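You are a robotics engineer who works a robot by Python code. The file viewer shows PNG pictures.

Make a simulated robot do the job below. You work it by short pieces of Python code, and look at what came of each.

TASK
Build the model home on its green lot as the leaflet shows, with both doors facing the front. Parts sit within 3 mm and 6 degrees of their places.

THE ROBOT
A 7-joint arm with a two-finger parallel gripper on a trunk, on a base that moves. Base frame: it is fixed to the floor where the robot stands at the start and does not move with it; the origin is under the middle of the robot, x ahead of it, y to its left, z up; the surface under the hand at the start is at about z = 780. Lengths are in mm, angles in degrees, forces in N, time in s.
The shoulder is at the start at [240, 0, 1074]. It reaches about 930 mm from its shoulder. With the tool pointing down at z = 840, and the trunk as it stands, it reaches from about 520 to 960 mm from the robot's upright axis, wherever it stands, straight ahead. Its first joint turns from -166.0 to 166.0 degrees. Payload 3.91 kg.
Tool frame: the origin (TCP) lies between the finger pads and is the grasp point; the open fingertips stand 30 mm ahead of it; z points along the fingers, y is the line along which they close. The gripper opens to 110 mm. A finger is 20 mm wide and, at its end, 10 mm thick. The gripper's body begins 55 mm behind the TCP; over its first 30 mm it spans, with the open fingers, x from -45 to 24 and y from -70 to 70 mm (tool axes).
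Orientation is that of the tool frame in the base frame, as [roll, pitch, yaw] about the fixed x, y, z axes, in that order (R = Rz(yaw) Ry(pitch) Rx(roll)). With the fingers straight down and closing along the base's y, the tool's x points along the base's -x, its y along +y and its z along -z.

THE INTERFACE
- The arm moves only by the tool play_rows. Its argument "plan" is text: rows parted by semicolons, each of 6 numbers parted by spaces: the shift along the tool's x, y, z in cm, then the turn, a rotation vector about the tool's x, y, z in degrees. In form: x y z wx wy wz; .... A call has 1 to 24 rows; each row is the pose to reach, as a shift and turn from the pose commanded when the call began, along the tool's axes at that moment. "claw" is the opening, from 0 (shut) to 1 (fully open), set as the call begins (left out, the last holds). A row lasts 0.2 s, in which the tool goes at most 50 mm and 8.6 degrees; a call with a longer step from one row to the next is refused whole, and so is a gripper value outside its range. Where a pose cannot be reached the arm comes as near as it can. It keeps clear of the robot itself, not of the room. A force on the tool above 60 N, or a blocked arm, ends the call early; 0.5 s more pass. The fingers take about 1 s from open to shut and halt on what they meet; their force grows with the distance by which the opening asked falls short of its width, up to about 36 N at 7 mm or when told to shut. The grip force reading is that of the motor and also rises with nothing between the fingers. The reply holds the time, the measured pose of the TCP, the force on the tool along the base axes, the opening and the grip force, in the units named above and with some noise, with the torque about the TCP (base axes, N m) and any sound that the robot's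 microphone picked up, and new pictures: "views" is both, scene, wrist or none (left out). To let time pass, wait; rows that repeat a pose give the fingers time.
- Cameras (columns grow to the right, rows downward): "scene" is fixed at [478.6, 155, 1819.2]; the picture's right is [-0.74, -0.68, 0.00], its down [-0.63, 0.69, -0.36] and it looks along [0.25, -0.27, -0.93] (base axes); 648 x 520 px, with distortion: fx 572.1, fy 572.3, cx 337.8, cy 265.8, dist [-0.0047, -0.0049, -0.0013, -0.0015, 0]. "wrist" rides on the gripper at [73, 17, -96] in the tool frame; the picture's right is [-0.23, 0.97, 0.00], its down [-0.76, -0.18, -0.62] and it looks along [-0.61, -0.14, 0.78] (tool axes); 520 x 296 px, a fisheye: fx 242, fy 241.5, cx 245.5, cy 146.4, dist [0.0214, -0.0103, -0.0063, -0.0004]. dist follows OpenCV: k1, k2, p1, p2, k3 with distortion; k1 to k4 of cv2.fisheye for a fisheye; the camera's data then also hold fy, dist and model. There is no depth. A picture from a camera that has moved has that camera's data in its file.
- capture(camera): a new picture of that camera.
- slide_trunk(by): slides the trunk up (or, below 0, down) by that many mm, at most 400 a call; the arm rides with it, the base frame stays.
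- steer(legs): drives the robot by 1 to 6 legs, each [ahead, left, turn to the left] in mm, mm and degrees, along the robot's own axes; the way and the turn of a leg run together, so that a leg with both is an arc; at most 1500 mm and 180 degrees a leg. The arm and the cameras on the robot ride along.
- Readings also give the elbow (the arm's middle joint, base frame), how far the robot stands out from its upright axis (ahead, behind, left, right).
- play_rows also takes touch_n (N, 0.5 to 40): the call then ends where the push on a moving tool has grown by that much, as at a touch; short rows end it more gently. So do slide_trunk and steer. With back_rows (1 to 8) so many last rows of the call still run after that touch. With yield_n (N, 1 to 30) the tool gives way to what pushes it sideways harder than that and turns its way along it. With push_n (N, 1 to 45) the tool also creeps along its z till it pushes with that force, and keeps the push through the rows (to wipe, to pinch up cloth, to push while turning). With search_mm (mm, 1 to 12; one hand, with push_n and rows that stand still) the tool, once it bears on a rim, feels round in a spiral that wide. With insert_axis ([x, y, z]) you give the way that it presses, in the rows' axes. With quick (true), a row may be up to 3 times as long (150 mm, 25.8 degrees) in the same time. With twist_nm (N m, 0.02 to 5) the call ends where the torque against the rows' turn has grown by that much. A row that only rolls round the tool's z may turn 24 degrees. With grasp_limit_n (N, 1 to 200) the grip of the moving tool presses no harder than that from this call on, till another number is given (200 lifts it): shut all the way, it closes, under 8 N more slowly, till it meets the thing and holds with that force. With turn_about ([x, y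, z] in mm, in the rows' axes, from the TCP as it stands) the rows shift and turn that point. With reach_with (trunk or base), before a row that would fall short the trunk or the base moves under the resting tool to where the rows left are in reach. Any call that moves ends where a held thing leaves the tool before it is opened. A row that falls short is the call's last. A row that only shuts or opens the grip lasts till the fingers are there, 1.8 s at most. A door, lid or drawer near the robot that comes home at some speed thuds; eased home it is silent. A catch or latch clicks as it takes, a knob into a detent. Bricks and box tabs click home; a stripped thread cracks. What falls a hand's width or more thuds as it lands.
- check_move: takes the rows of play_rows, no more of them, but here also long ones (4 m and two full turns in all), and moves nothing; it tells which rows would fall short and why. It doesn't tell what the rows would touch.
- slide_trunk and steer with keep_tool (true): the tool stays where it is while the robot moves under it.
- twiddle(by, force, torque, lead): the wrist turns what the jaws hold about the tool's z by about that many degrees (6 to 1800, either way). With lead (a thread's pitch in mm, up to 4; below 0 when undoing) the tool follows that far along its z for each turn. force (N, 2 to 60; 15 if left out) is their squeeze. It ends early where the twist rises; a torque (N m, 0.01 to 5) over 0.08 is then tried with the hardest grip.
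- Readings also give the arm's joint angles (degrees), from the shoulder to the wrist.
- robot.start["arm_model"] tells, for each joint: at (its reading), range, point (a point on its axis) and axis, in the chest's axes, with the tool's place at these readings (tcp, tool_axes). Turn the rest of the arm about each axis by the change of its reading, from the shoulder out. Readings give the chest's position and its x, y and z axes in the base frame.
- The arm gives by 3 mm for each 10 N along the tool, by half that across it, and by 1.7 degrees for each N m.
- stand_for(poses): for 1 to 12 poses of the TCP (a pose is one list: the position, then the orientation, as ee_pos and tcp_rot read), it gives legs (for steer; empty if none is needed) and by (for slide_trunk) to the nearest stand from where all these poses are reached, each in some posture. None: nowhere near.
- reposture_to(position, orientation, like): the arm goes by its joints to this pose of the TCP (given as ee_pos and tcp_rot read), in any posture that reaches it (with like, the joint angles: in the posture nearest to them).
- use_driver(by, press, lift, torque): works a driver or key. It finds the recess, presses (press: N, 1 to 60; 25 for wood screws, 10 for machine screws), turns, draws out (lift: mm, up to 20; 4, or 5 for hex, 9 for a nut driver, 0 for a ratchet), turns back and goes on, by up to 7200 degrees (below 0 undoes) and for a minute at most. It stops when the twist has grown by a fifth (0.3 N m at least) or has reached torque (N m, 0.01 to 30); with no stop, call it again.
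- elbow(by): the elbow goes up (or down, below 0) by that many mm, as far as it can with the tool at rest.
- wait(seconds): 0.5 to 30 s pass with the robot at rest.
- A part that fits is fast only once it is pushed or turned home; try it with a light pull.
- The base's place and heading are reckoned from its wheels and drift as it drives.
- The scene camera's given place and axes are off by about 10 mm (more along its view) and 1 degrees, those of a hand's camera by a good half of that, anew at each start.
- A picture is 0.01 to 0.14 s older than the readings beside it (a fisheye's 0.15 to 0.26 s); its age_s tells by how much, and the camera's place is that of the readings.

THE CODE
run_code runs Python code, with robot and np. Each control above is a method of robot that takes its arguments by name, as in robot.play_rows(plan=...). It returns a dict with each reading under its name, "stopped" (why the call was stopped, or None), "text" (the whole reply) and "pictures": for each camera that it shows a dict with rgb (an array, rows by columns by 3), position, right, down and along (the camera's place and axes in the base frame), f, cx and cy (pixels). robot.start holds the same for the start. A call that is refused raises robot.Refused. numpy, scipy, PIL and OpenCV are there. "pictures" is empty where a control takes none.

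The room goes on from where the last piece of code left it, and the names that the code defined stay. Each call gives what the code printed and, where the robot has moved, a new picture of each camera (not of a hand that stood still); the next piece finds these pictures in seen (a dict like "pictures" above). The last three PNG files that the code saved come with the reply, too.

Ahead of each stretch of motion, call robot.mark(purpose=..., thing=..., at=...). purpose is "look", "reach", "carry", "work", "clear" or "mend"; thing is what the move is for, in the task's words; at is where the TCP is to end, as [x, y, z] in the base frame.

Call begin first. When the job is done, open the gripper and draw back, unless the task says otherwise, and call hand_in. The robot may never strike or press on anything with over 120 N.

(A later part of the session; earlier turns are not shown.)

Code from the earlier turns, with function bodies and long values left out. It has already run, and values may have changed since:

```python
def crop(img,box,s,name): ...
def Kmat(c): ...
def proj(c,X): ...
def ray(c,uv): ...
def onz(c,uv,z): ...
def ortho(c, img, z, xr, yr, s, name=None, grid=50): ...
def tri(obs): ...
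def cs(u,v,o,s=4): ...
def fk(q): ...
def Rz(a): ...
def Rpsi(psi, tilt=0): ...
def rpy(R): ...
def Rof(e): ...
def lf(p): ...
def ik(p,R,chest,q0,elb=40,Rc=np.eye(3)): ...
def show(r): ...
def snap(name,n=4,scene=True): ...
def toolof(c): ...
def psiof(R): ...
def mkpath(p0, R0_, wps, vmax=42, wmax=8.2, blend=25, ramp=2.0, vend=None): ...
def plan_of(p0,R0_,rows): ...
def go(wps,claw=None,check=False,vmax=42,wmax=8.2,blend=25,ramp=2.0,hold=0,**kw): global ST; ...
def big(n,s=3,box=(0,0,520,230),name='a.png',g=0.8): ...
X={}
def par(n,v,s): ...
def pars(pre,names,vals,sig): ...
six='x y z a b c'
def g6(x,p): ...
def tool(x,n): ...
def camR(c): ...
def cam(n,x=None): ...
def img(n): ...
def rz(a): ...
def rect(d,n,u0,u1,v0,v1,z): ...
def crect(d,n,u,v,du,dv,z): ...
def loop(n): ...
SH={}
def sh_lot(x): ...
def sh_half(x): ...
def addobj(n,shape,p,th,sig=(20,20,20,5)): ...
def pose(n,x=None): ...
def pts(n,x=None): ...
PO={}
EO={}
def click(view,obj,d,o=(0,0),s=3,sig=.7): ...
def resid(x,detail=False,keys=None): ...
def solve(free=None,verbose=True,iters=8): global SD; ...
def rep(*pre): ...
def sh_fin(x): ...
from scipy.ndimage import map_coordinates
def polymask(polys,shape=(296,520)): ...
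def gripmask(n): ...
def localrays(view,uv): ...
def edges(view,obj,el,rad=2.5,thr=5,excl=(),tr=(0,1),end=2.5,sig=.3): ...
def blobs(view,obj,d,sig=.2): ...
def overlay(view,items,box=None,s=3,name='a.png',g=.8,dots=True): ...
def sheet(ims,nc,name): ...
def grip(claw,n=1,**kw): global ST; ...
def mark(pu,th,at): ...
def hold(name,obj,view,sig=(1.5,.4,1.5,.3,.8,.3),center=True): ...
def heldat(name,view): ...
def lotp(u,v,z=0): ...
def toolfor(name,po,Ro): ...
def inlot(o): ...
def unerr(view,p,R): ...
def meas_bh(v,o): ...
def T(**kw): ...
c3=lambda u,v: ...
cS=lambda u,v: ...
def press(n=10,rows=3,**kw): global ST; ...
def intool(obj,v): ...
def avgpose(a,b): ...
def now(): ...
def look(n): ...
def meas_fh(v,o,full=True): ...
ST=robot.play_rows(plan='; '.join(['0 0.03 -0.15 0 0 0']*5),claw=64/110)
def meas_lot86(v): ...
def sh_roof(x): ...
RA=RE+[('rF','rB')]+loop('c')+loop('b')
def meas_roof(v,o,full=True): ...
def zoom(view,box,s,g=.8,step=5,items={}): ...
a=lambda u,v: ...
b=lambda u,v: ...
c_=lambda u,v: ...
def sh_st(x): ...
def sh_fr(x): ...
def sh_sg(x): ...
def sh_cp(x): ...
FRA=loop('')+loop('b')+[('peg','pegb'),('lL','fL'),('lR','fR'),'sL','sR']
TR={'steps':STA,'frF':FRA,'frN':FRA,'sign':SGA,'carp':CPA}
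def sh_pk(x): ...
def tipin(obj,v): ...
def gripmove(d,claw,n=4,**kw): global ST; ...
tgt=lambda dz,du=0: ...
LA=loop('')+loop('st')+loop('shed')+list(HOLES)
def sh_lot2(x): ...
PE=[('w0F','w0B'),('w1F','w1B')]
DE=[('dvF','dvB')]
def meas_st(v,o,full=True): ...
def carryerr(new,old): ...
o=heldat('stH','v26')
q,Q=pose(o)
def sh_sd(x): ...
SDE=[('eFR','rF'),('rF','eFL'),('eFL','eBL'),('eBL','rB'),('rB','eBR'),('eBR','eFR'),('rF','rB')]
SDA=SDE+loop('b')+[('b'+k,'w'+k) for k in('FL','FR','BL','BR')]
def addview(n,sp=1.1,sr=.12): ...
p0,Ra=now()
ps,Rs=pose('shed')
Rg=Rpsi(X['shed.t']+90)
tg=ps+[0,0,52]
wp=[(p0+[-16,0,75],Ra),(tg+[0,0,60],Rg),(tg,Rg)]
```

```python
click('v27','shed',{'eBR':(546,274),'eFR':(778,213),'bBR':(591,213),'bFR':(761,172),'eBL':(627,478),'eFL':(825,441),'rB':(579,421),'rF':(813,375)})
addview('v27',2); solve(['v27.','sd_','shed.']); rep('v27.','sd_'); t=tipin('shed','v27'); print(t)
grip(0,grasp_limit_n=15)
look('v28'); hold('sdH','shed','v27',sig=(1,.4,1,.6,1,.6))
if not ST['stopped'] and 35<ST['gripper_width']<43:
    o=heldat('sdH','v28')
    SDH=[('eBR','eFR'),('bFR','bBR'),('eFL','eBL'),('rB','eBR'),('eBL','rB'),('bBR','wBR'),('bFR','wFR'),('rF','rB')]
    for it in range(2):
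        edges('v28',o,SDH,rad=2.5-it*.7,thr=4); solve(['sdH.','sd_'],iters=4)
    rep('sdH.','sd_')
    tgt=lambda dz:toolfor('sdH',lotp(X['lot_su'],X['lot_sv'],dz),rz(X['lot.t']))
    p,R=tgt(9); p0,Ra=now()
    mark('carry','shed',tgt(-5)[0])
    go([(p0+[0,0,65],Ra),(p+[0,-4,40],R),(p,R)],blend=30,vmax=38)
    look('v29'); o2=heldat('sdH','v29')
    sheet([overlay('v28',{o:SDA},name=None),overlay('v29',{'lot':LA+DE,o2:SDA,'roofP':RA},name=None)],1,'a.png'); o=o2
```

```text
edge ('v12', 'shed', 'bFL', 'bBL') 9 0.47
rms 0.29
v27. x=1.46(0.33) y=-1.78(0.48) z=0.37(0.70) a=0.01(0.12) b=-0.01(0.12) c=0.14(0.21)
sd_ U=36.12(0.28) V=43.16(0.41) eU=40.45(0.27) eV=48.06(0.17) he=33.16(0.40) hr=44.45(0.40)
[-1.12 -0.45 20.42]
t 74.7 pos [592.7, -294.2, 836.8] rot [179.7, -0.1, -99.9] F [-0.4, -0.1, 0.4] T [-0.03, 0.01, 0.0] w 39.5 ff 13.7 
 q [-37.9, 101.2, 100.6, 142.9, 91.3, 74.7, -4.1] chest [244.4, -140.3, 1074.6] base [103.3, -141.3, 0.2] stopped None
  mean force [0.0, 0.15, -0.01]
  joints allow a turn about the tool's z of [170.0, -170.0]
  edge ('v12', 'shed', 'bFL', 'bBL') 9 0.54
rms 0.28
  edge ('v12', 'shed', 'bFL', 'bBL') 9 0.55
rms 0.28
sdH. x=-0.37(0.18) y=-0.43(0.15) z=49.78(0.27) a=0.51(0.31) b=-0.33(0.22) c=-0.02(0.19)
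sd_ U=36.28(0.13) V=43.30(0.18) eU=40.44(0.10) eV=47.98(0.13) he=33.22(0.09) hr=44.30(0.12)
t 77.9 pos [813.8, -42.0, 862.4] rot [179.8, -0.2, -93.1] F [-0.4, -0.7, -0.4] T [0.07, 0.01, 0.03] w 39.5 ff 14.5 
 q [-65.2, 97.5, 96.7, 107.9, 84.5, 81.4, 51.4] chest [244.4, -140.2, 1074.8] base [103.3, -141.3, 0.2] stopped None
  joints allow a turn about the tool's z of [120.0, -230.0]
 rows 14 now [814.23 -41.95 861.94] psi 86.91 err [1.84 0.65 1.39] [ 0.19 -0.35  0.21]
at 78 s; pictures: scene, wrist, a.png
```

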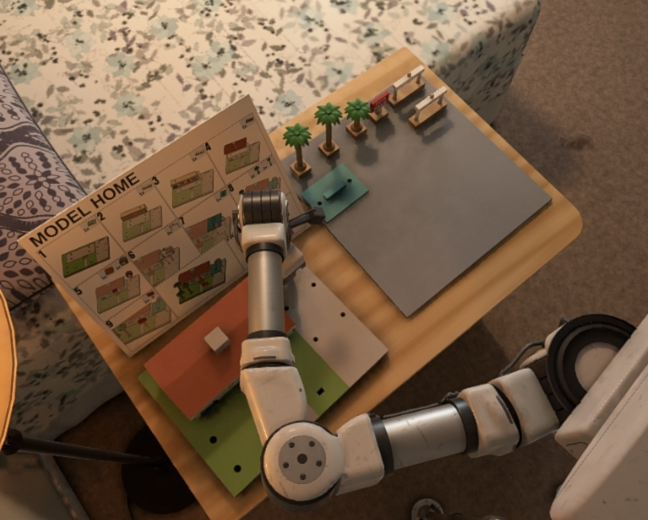

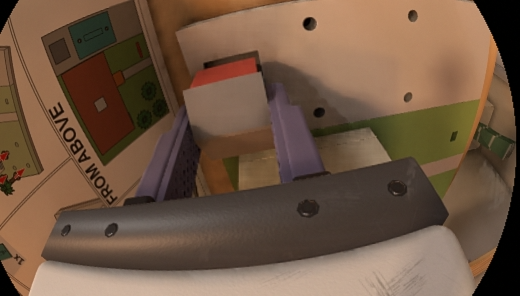

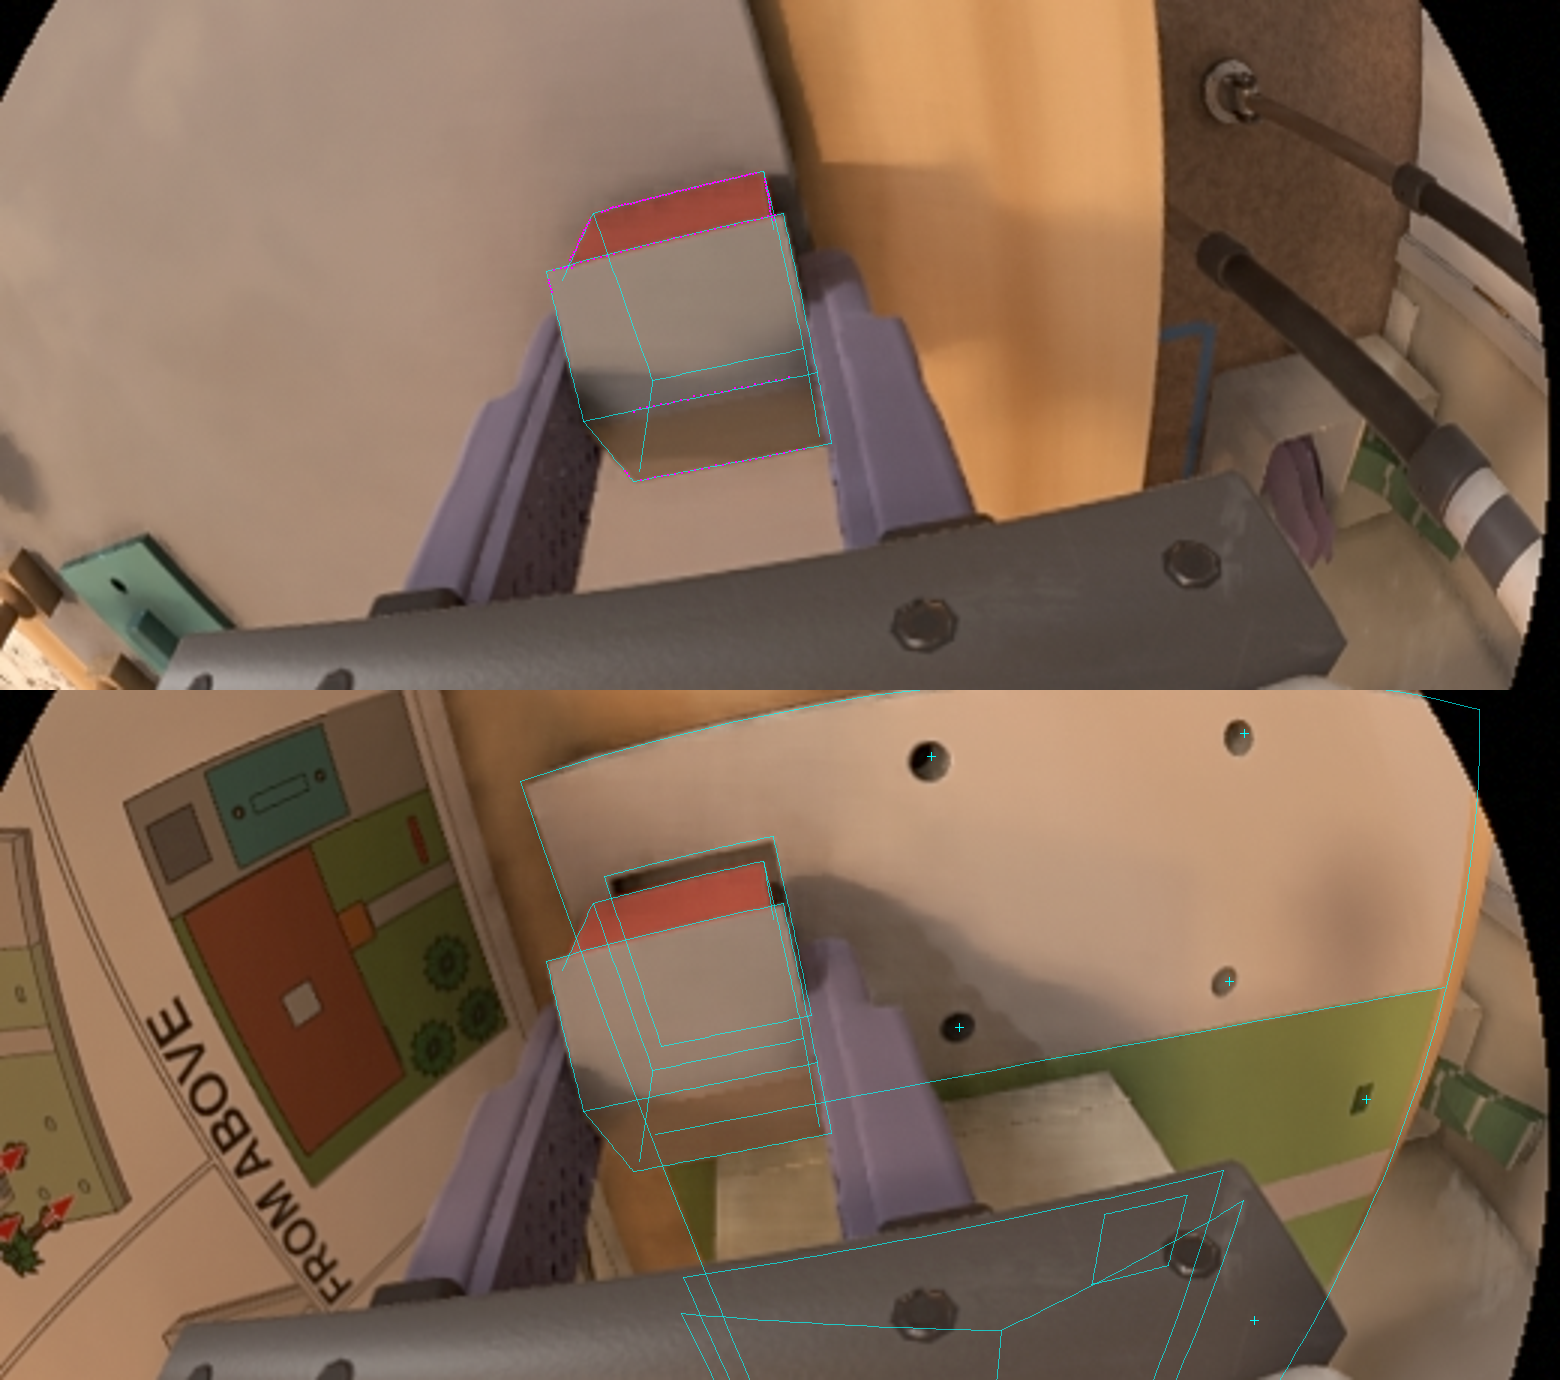

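```python
def rims(view,obj,d,sig=.2,rng=2.5,excl=(),verbose=False):
    I=img(view).astype(float)[...,:2].mean(2); c=cam(view); P_=pts(obj); m=gripmask(view); Ro=pose(obj)[1]
    if len(excl): m=m|polymask(excl)
    an=np.radians(np.arange(0,360,10)); D=np.c_[np.cos(an),np.sin(an),0*an]@Ro.T
    def samp(Q):
        q=proj(c,Q); return np.log(8+map_coordinates(I,[q[...,1],q[...,0]],order=1,mode='nearest')),(map_coordinates(m,[q[...,1],q[...,0]],order=0,mode='constant',cval=1)==0)
    for k,r in d.items():
        p=P_[k]; e=max(.5,np.linalg.norm(p-c['position'])/c['f']*.9); PO.pop((view,obj,k),None)
        if samp(p+D*(r+1))[1].mean()<.8: continue
        g=np.arange(-rng,rng+.01,.1); A,B=np.meshgrid(g,g); C=p+np.stack([A,B,0*A],-1)@Ro.T
        vo,mo=samp(C[:,:,None]+D*(r+e)); vi,mi=samp(C[:,:,None]+D*(r-e))
        sc=np.sqrt(np.clip(vo-vi,0,None)+.003).mean(-1); w=np.clip(sc-sc.max()*.97,0,None)
        pc=(C*w[...,None]).sum((0,1))/w.sum(); PO[(view,obj,k)]=(proj(c,pc),sig)
        if verbose: print(k,Ro.T@(pc-p),sc.max().round(2))
H4={k:4 for k in('hFR','hFL','hBR','hBL')}
def meas_sd(v,o,full=False):
  for it in range(2):
    edges(v,'lot',DE,rad=3,tr=(0.03,.7)); edges(v,'lot',[('BR','FR')],tr=(0,.3)); edges(v,'lot',[('BR','BL')],tr=(0,.07)); rims(v,'lot',H4)
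    if full: edges(v,'lot',[('shedBR','shedFR')],rad=2)
    edges(v,o,SDH[:1]+(SDH[1:2] if full else []),rad=1.8)
    solve(None if full else [v+'.'],verbose=False,iters=3)
  rep(v+'.','sdH.','H.'); print(inlot(o),X['lot_su'],X['lot_sv'])
meas_sd('v29',o,True)
overlay('v29',{'lot':LA+DE,o:SDA},(160,0,480,150),5,name='a.png')
```

```text
v29. x=-0.15(0.26) y=-1.00(0.29) z=1.96(0.34) a=0.00(0.11) b=0.11(0.10) c=0.05(0.09)
sdH. x=-0.44(0.28) y=-0.39(0.18) z=50.10(0.47) a=0.47(0.32) b=-0.21(0.21) c=-0.04(0.18)
H. x=-7.39(0.22) y=4.02(0.16) z=2.80(0.47) a=-0.50(0.09) b=0.12(0.09) c=0.14(0.08) f=0.08(0.00) cx=0.31(0.45) cy=0.45(0.36)
(array([ 107.48, -130.97,   12.81]), array([ 0.08, -0.19,  0.33])) 105.54664041085718 -130.96648215486772
at 78 s; pictures: a.png
```

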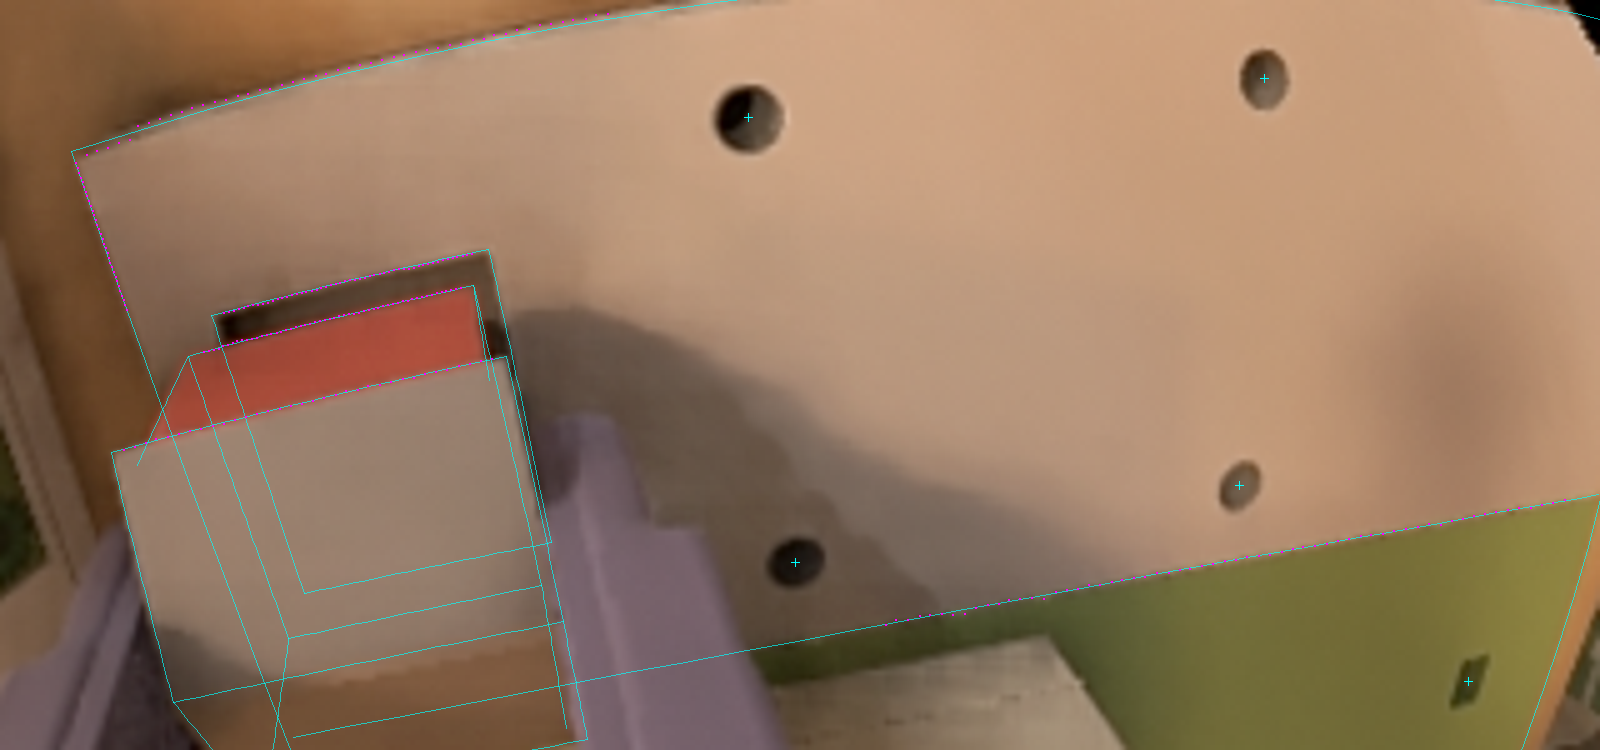

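```python
tgt=lambda dz:toolfor('sdH',lotp(X['lot_su'],X['lot_sv']-.15,dz),rz(X['lot.t']))
go([unerr('v29',*tgt(3))],vmax=6)
look('v30'); o=heldat('sdH','v30'); meas_sd('v30',o)
e=inlot(o)[0]-[X['lot_su'],X['lot_sv'],3]
if np.abs(e).max()<2.5:
    go([unerr('v30',*tgt(.8)),unerr('v30',*tgt(-9))],vmax=2.5,blend=1,touch_n=5)
    look('v31'); o=heldat('sdH','v31'); meas_sd('v31',o)
    overlay('v31',{'lot':LA+DE,o:SDA},(160,0,480,150),5,name='a.png')
```

```text
t 79.1 pos [812.2, -41.7, 853.1] rot [179.5, -0.6, -93.4] F [0.2, -0.7, -0.5] T [0.02, -0.01, -0.02] w 39.5 ff 14.0 
 q [-65.4, 96.8, 97.5, 107.9, 85.1, 80.9, 52.0] chest [244.4, -140.2, 1074.8] base [103.3, -141.3, 0.2] stopped None
  joints allow a turn about the tool's z of [120.0, -230.0]
 rows 4 now [812.38 -41.54 852.99] psi 86.53 err [-0.08  0.38  0.86] [-0.34  0.05 -0.05]
v30. x=-0.27(0.14) y=0.23(0.15) z=-0.59(0.20) a=0.02(0.10) b=0.09(0.10) c=0.06(0.06)
sdH. x=-0.44(0.00) y=-0.39(0.00) z=50.10(0.00) a=0.47(0.00) b=-0.21(0.00) c=-0.04(0.00)
H. x=-7.39(0.00) y=4.02(0.00) z=2.80(0.00) a=-0.50(0.00) b=0.12(0.00) c=0.14(0.00) f=0.08(0.00) cx=0.31(0.00) cy=0.45(0.00)
(array([ 105.25, -129.81,    1.31]), array([-0.32,  0.01, -0.04])) 105.54664041085718 -130.96648215486772
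t 80.9 pos [810.4, -42.5, 847.8] rot [179.4, 0.3, -93.6] F [-0.4, 1.4, 0.5] T [0.04, -0.05, -0.01] w 39.5 ff 14.5 
 q [-64.9, 96.8, 98.2, 108.2, 86.0, 80.6, 51.2] chest [244.4, -140.2, 1074.7] base [103.3, -141.3, 0.2] stopped stopped in row 6: the force on the tool changed by as much as was asked; the commanded pose now lies on the row's line, as far along as the tool got
  joints allow a turn about the tool's z of [120.0, -230.0]
  stopped in row 6 the force on the tool changed by as much as was asked; the commanded pose now lies on the row's line, as far along as the tool got
 rows 7 now [811.49 -43.05 848.  ] psi 86.45 err [-1.08  0.09  5.31] [ 0.54  0.06 -0.13]
v31. x=0.01(0.13) y=0.79(0.14) z=-1.09(0.19) a=-0.04(0.10) b=0.03(0.09) c=0.33(0.06)
sdH. x=-0.44(0.00) y=-0.39(0.00) z=50.10(0.00) a=0.47(0.00) b=-0.21(0.00) c=-0.04(0.00)
H. x=-7.39(0.00) y=4.02(0.00) z=2.80(0.00) a=-0.50(0.00) b=0.12(0.00) c=0.14(0.00) f=0.08(0.00) cx=0.31(0.00) cy=0.45(0.00)
(array([ 104.68, -130.09,   -4.19]), array([0.48, 0.03, 0.15])) 105.54664041085718 -130.96648215486772
at 81 s; pictures: scene, wrist, a.png
```

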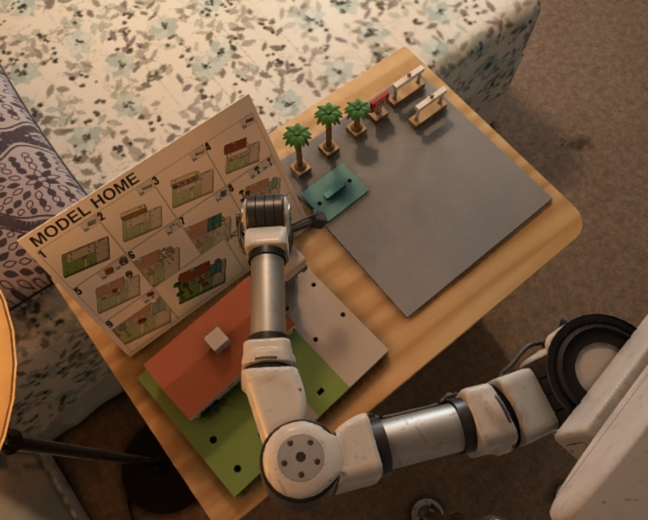

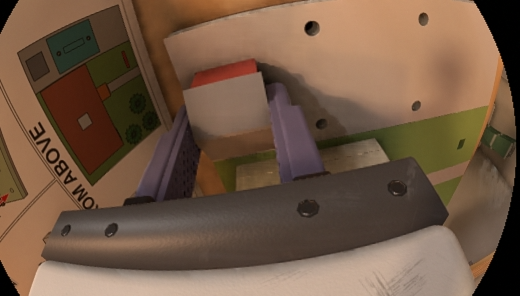

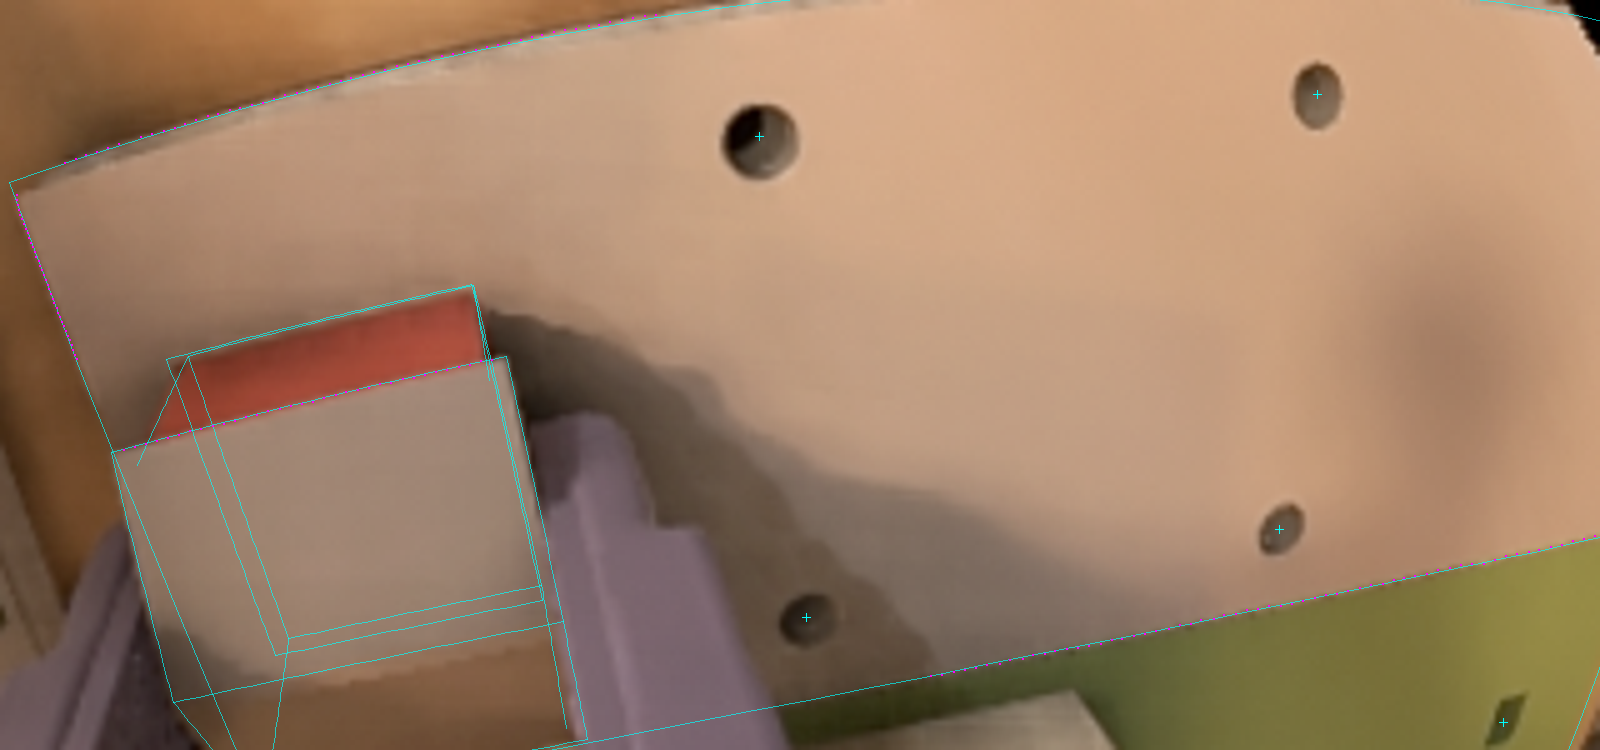

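```python
for v in('v29','v30','v31'): EO.pop((v,'lot','BR','FR'),None)
solve(verbose=False,iters=3); print(inlot(o),X['lot_su'],X['lot_sv']); rep('H.','lot.')
q,Q=pose(o); addobj('sdP','sd',q,X['lot.t'])
p0,Ra=now()
mark('clear','shed',p0+[0,0,60])
grip(52/110)
pf,Rf=pose('frN'); Rg=Rpsi(X['frN.t']+90); tg=pf+[0,0,18.3]
mark('reach','first carport frame',tg)
go([(p0+[0,0,65],Ra),(tg+[0,0,55],Rg),(tg+[0,0,30],Rg)],blend=25)
look('v32')
FRE=[('FR','FL'),('FL','BL'),('BL','BR'),('bBR','bFR')]
overlay('v32',{k:TR[k] for k in('frF','frN','sign','carp')},name='a.png')
```

```text
(array([ 104.8 , -131.52,   -3.8 ]), array([ 0.52, -0.02, -0.22])) 105.4215405635629 -131.4522416799852
H. x=-7.32(0.22) y=4.03(0.16) z=2.81(0.47) a=-0.50(0.09) b=0.10(0.09) c=0.15(0.08) f=0.07(0.00) cx=0.30(0.44) cy=0.42(0.35)
lot. x=714.63(0.24) y=94.69(0.25) z=801.10(0.49) t=-3.30(0.05)
t 81.6 pos [811.0, -45.1, 847.7] rot [179.3, 0.3, -93.6] F [-0.4, -0.7, -0.8] T [-0.01, 0.01, -0.01] w 52.3 ff 0.0 
 q [-64.8, 96.8, 98.2, 108.3, 86.0, 80.6, 50.9] chest [244.4, -140.3, 1074.8] base [103.3, -141.4, 0.2] stopped None
  mean force [0.01, 1.27, 0.09]
  joints allow a turn about the tool's z of [120.0, -230.0]
t 85.2 pos [852.4, -519.7, 897.5] rot [179.7, -0.3, -97.5] F [0.9, 1.1, 0.0] T [0.01, 0.02, 0.02] w 52.3 ff 0.1 
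 q [3.0, 98.1, 97.4, 68.2, 79.4, 86.0, 27.3] chest [244.4, -140.2, 1074.8] base [103.3, -141.3, 0.2] stopped None
  joints allow a turn about the tool's z of [140.0, -200.0]
 rows 16 now [ 852.48 -519.77  897.43] psi 82.51 err [0.52 1.6  1.85] [-0.21  0.3  -0.09]
at 85 s; pictures: scene, wrist, a.png
```

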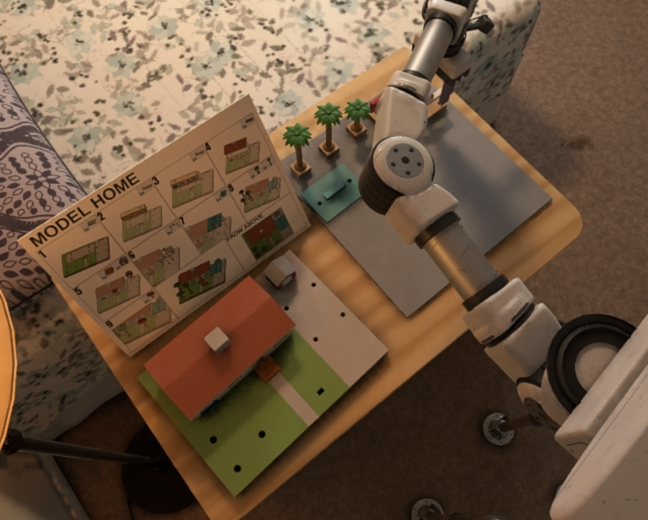

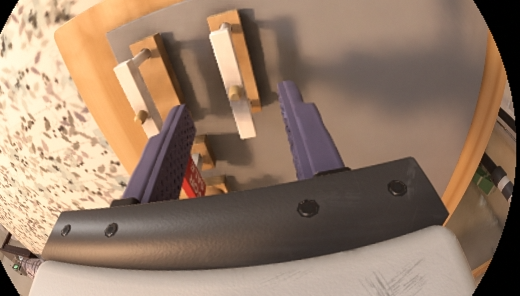

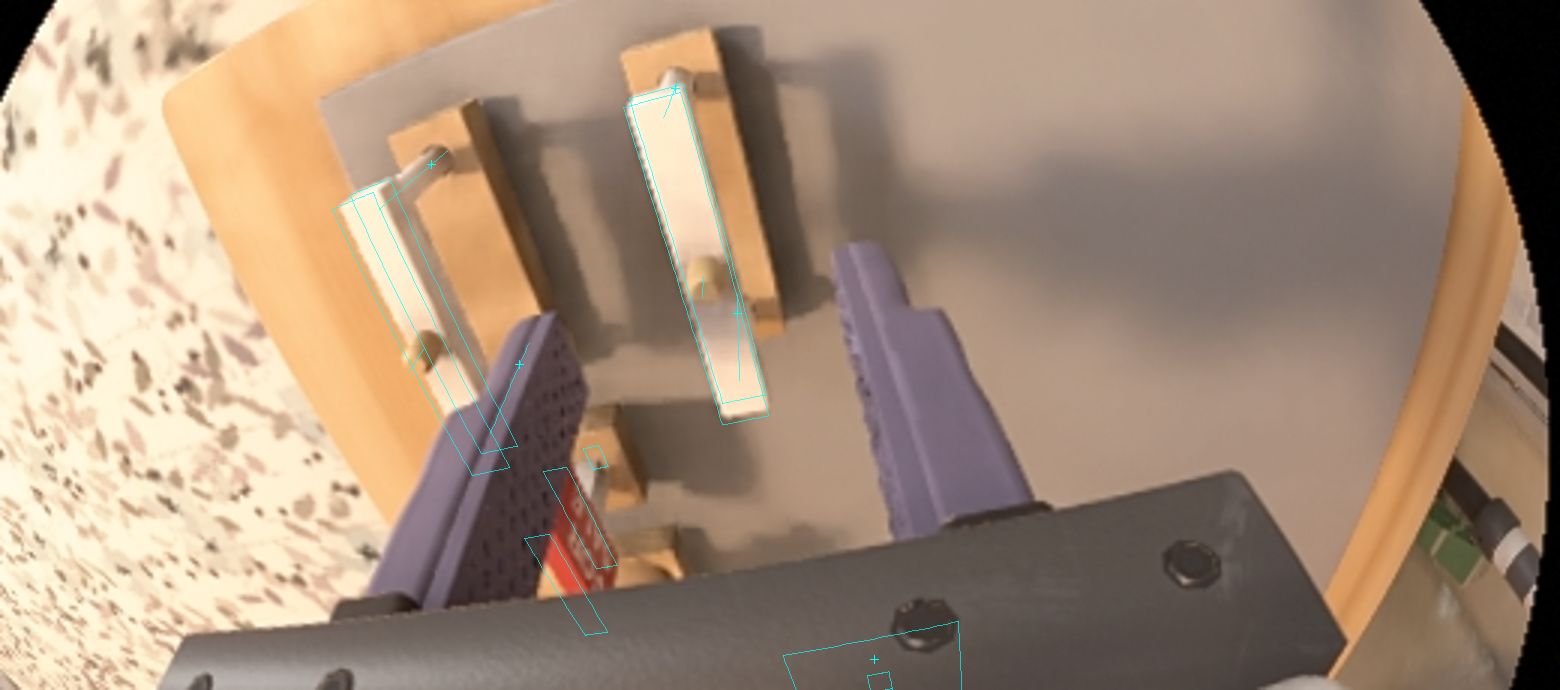

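```python
click('v32','frN',{'BL':(723,419),'FL':(768,412),'BR':(627,105),'bFR':(686,85)},sig=.8); click('v32','frF',{'BR':(339,206),'bFR':(393,177)},sig=.8)
solve(['v32.'],verbose=False)
def meas_trayfr(v,near=True):
    for it in range(2):
        if near: edges(v,'frN',[('FL','BL'),('BL','BR'),('bBR','bFR'),('bFR','bFL')],rad=3-it*1.3,end=1.5)
        edges(v,'frF',[('BL','BR'),('bFR','bFL'),('BR','bBR')],rad=3-it*1.3,end=1.5); solve([v+'.'],verbose=it==1,iters=4)
    rep(v+'.')
meas_trayfr('v32'); print(tipin('frN','v32'))
pf,Rf=pose('frN')
go([unerr('v32',pf+[0,0,18.3],Rg)],vmax=12,claw=28/110)
look('v33'); carryerr('v33','v32'); meas_trayfr('v33'); print(tipin('frN','v33'))
overlay('v33',{k:TR[k] for k in('frF','frN')},(60,0,360,200),5,name='a.png',g=1.1)
```

```text
edge ('v32', 'frN', 'bFR', 'bFL') 13 0.09
rms 0.32
v32. x=0.07(0.15) y=-0.07(0.16) z=2.95(0.21) a=-0.00(0.11) b=-0.01(0.11) c=-0.17(0.09)
[ 0.25  1.46 22.8 ]
t 86.7 pos [851.0, -520.3, 863.5] rot [-179.7, -0.1, -96.9] F [0.2, 0.2, 0.5] T [0.03, -0.02, 0.01] w 30.1 ff 0.0 
 q [2.9, 95.7, 99.3, 69.2, 81.5, 83.1, 25.9] chest [244.5, -140.2, 1074.8] base [103.3, -141.3, 0.2] stopped None
  joints allow a turn about the tool's z of [140.0, -200.0]
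 rows 5 now [ 851.65 -520.41  863.41] psi 83.11 err [-0.23  0.89  0.78] [-0.14 -0.37  0.33]
rms 0.25
v33. x=-0.59(0.11) y=0.11(0.10) z=0.29(0.21) a=-0.01(0.12) b=-0.02(0.12) c=-0.18(0.10)
[ -0.82   0.9  -13.88]
at 87 s; pictures: scene, wrist, a.png
```

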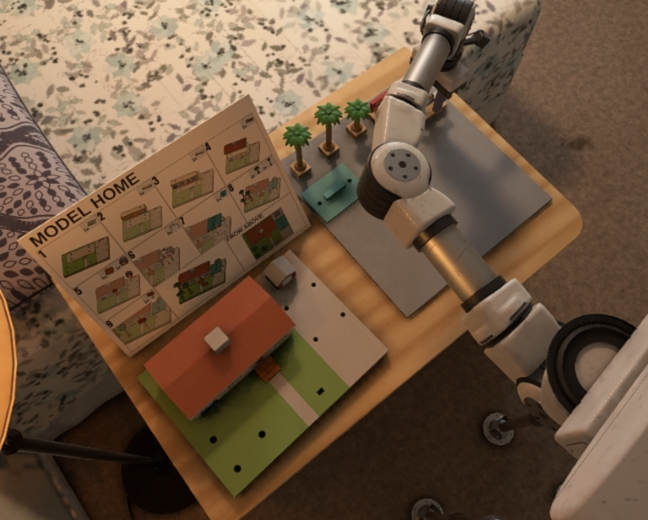

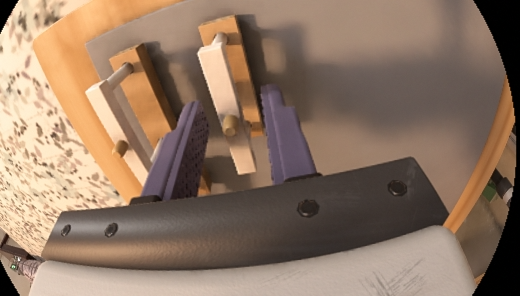

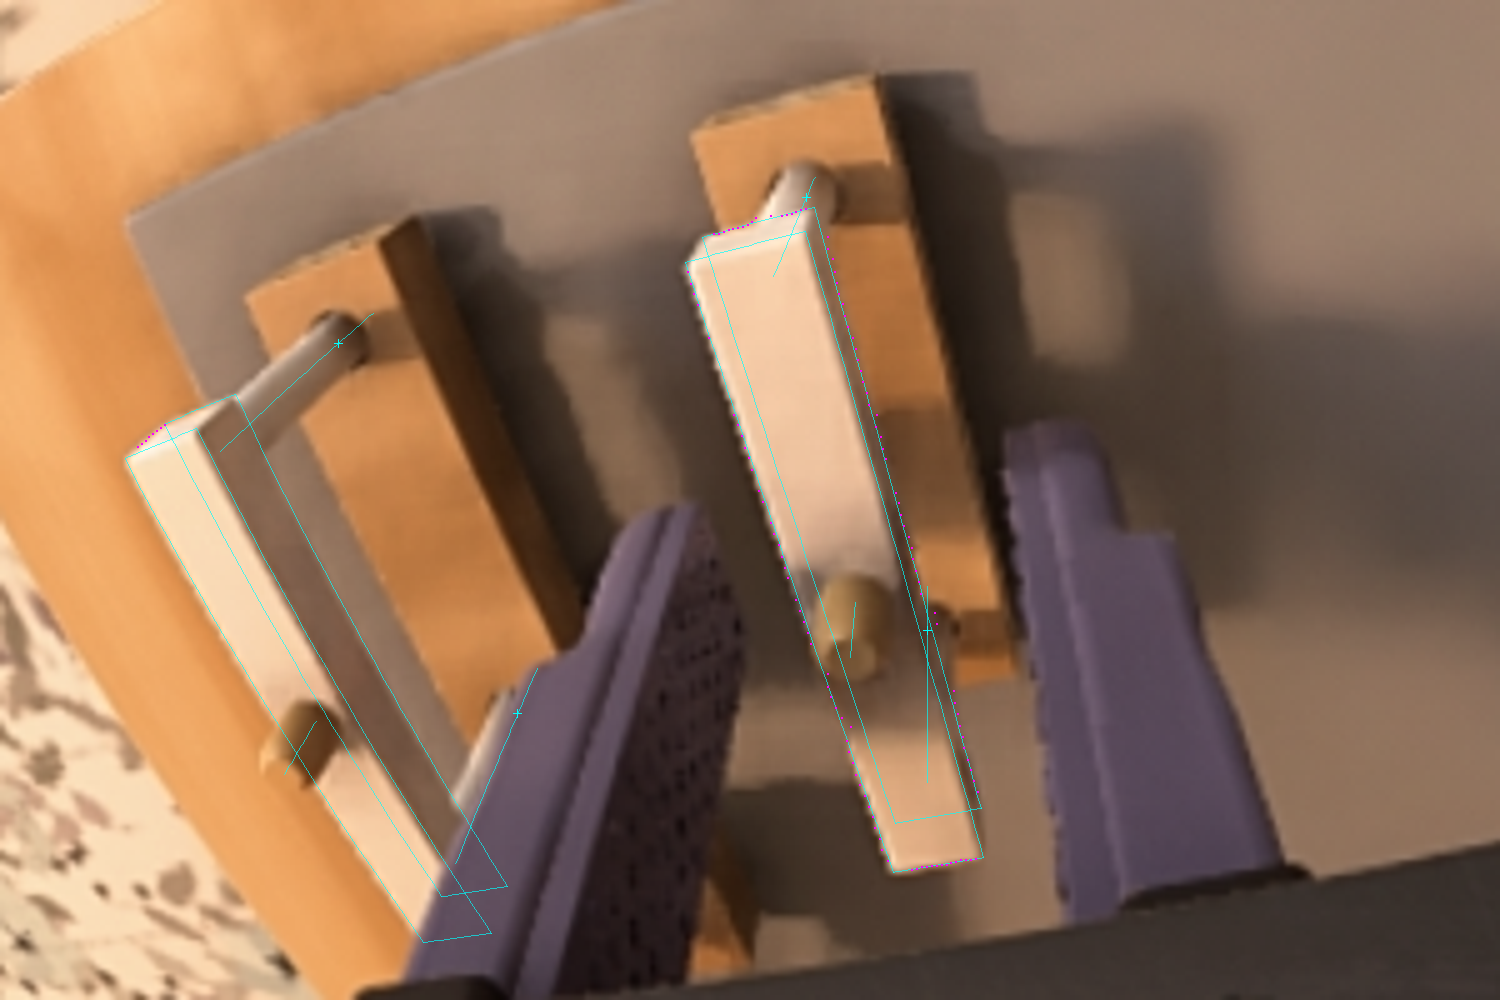

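```python
gripmove(pose('frN')[1]@[.5,0,0],0,grasp_limit_n=18)
hold('f1H','frN','v33',sig=(1,.3,1,.4,1,.4))
if not ST['stopped'] and 9<ST['gripper_width']<14:
    look('v34')
    tgt=lambda z:toolfor('f1H',lotp(X['lot_hu']+40.05,X['lot_hv'],z),rz(X['lot.t']))
    p,R=tgt(71); p0,Ra=now()
    mark('carry','first carport frame',tgt(48)[0])
    go([(p0+[0,0,48],Ra),(p+[0,0,22],R),(p,R)],blend=20,vmax=38,ramp=3)
    look('v35'); o=heldat('f1H','v35')
    sheet([overlay('v34',{heldat('f1H','v34'):FRA},name=None),overlay('v35',{'lot':LA+DE,o:FRA,'sdP':SDA},name=None)],1,'a.png')
```

```text
t 88.5 pos [851.4, -520.4, 863.8] rot [-179.7, -0.1, -96.9] F [0.0, 0.5, -0.1] T [-0.02, -0.03, -0.03] w 11.2 ff 16.6 
 q [2.9, 95.7, 99.3, 69.1, 81.5, 83.2, 26.0] chest [244.4, -140.3, 1074.8] base [103.3, -141.3, 0.2] stopped None
  mean force [0.25, -0.45, 0.12]
  joints allow a turn about the tool's z of [140.0, -200.0]
t 92.4 pos [760.7, -37.1, 887.9] rot [179.9, 0.1, -93.8] F [-0.1, 0.0, 0.3] T [0.02, 0.0, 0.01] w 11.2 ff 17.1 
 q [-73.0, 100.4, 93.4, 118.4, 82.3, 82.3, 49.4] chest [244.4, -140.2, 1074.3] base [103.3, -141.3, 0.2] stopped None
  joints allow a turn about the tool's z of [120.0, -220.0]
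 rows 18 now [760.14 -37.86 888.06] psi 86.24 err [ 2.78  0.53 -0.47] [ 0.22  0.11 -0.47]
at 92 s; pictures: scene, wrist, a.png
```

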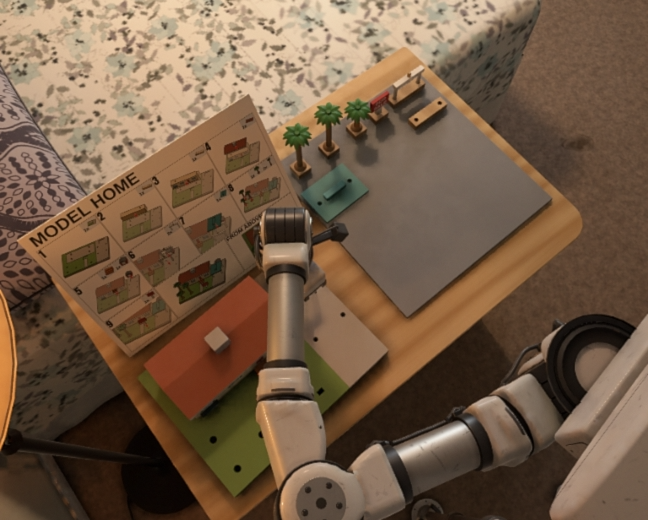

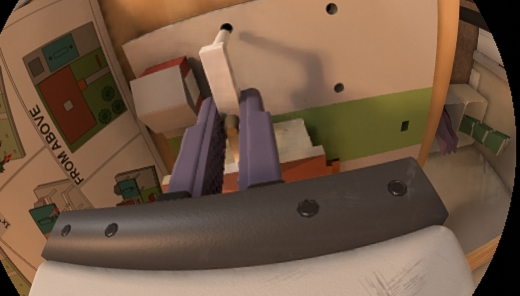

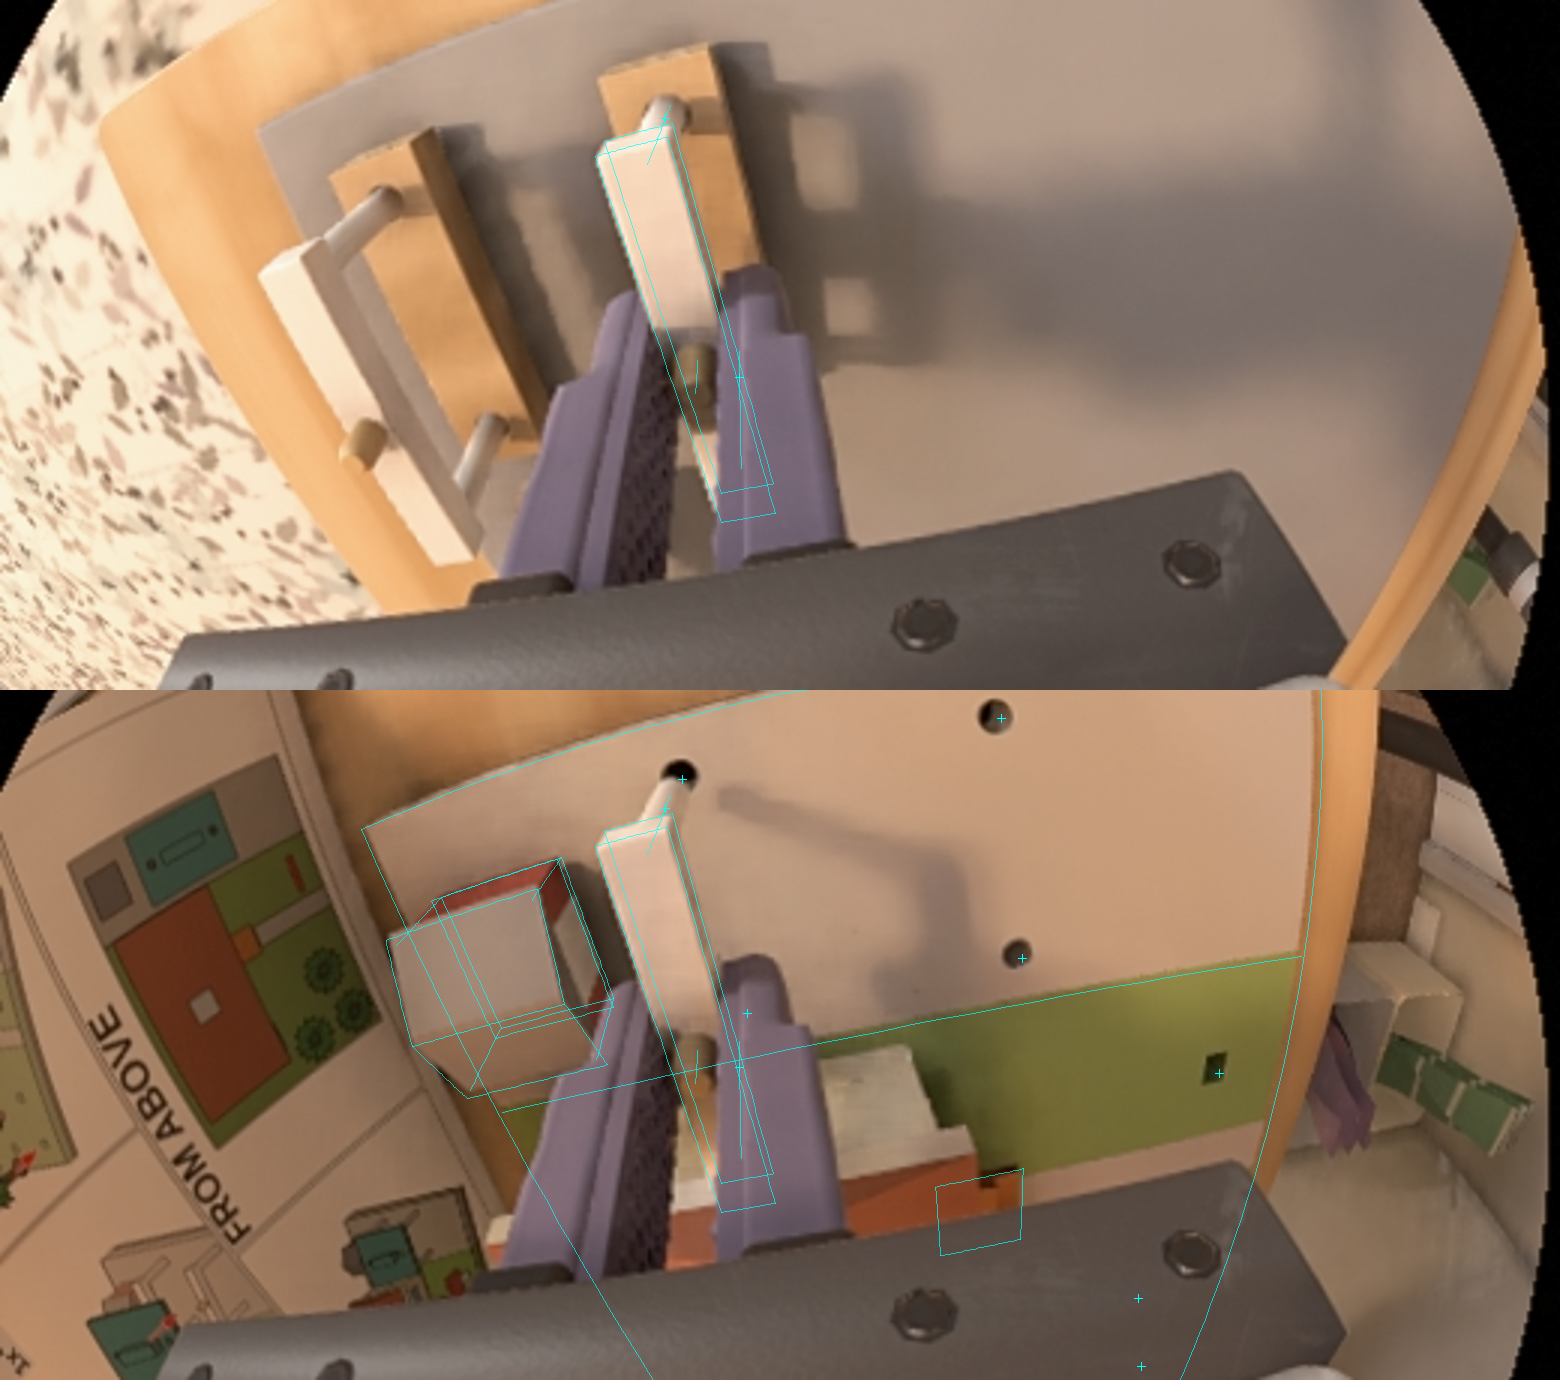

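```python
par('fr_r',3.2,.5)
def sh_fr2(x):
    d=sh_fr(x); r=x['fr_r']
    for n,s in(('a',1),('c',-1)):
        for i,z in enumerate((-36,-57)): d[n+str(i)]=(-.82*s*r,-x['fr_lv']+.57*s*r,z)
    return d
SH['fr']=sh_fr2
def meas_fr(v,o,hn,holes,legs=True,ex=()):
  for it in range(3):
    edges(v,'lot',DE,rad=3,tr=(0.03,.6)); edges(v,'lot',[('FR','FL')],tr=(0,.5),rad=3.5-it); edges(v,'lot',PE[:1],tr=(0,.7),rad=2.5); edges(v,'lot',[('BR','BL')],tr=(0,.06)); rims(v,'lot',{k:4 for k in holes})
    edges(v,o,[('BR','BL'),('bFR','bFL')],tr=(0,.35),rad=1.8,end=1.5); edges(v,o,[('bBR','bFR')],rad=1.8,end=1.5)
    if legs: edges(v,o,[('a0','a1'),('c0','c1')],rad=2,end=.5)
    solve([v+'.',hn+'.','fr_r'],verbose=it==2,iters=3)
  rep(v+'.',hn+'.','fr_r'); q,Q=pose('lot'); P_=pts(o); print(inlot(o),'feet',Q.T@(P_['fR']-q),Q.T@(P_['fL']-q),'holes',X['lot_hu']+40.05,X['lot_hu']-40.05,X['lot_hv']-34,X['lot_hv']+34)
meas_fr('v35',o,'f1H',['hFR','hFL'])
overlay('v35',{'lot':LA+DE,o:FRA+[('a0','a1'),('c0','c1')],'sdP':SDA},(180,0,360,110),8,name='a.png',g=1.1)
```

```text
pt ('v21', 'frF', 'BL') [-1.62  0.66]
  pt ('v21', 'frN', 'BL') [-0.62  1.72]
  edge ('v32', 'frN', 'bFR', 'bFL') 13 0.09
rms 0.22
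v35. x=-0.54(0.21) y=0.57(0.26) z=3.13(0.18) a=-0.06(0.09) b=0.07(0.09) c=0.04(0.11)
f1H. x=1.09(0.17) y=0.08(0.17) z=15.54(0.70) a=-0.28(0.31) b=0.27(0.49) c=0.15(0.30)
fr_r =4.05(0.09)
(array([  52.35, -130.24,   74.55]), array([-0.11,  0.47, -0.58])) feet [  51.53 -164.35   16.62] [ 52.22 -96.35  16.49] holes 50.322367891557846 -29.77763210844215 -165.35153088918946 -97.35153088918946
at 92 s; pictures: a.png
```

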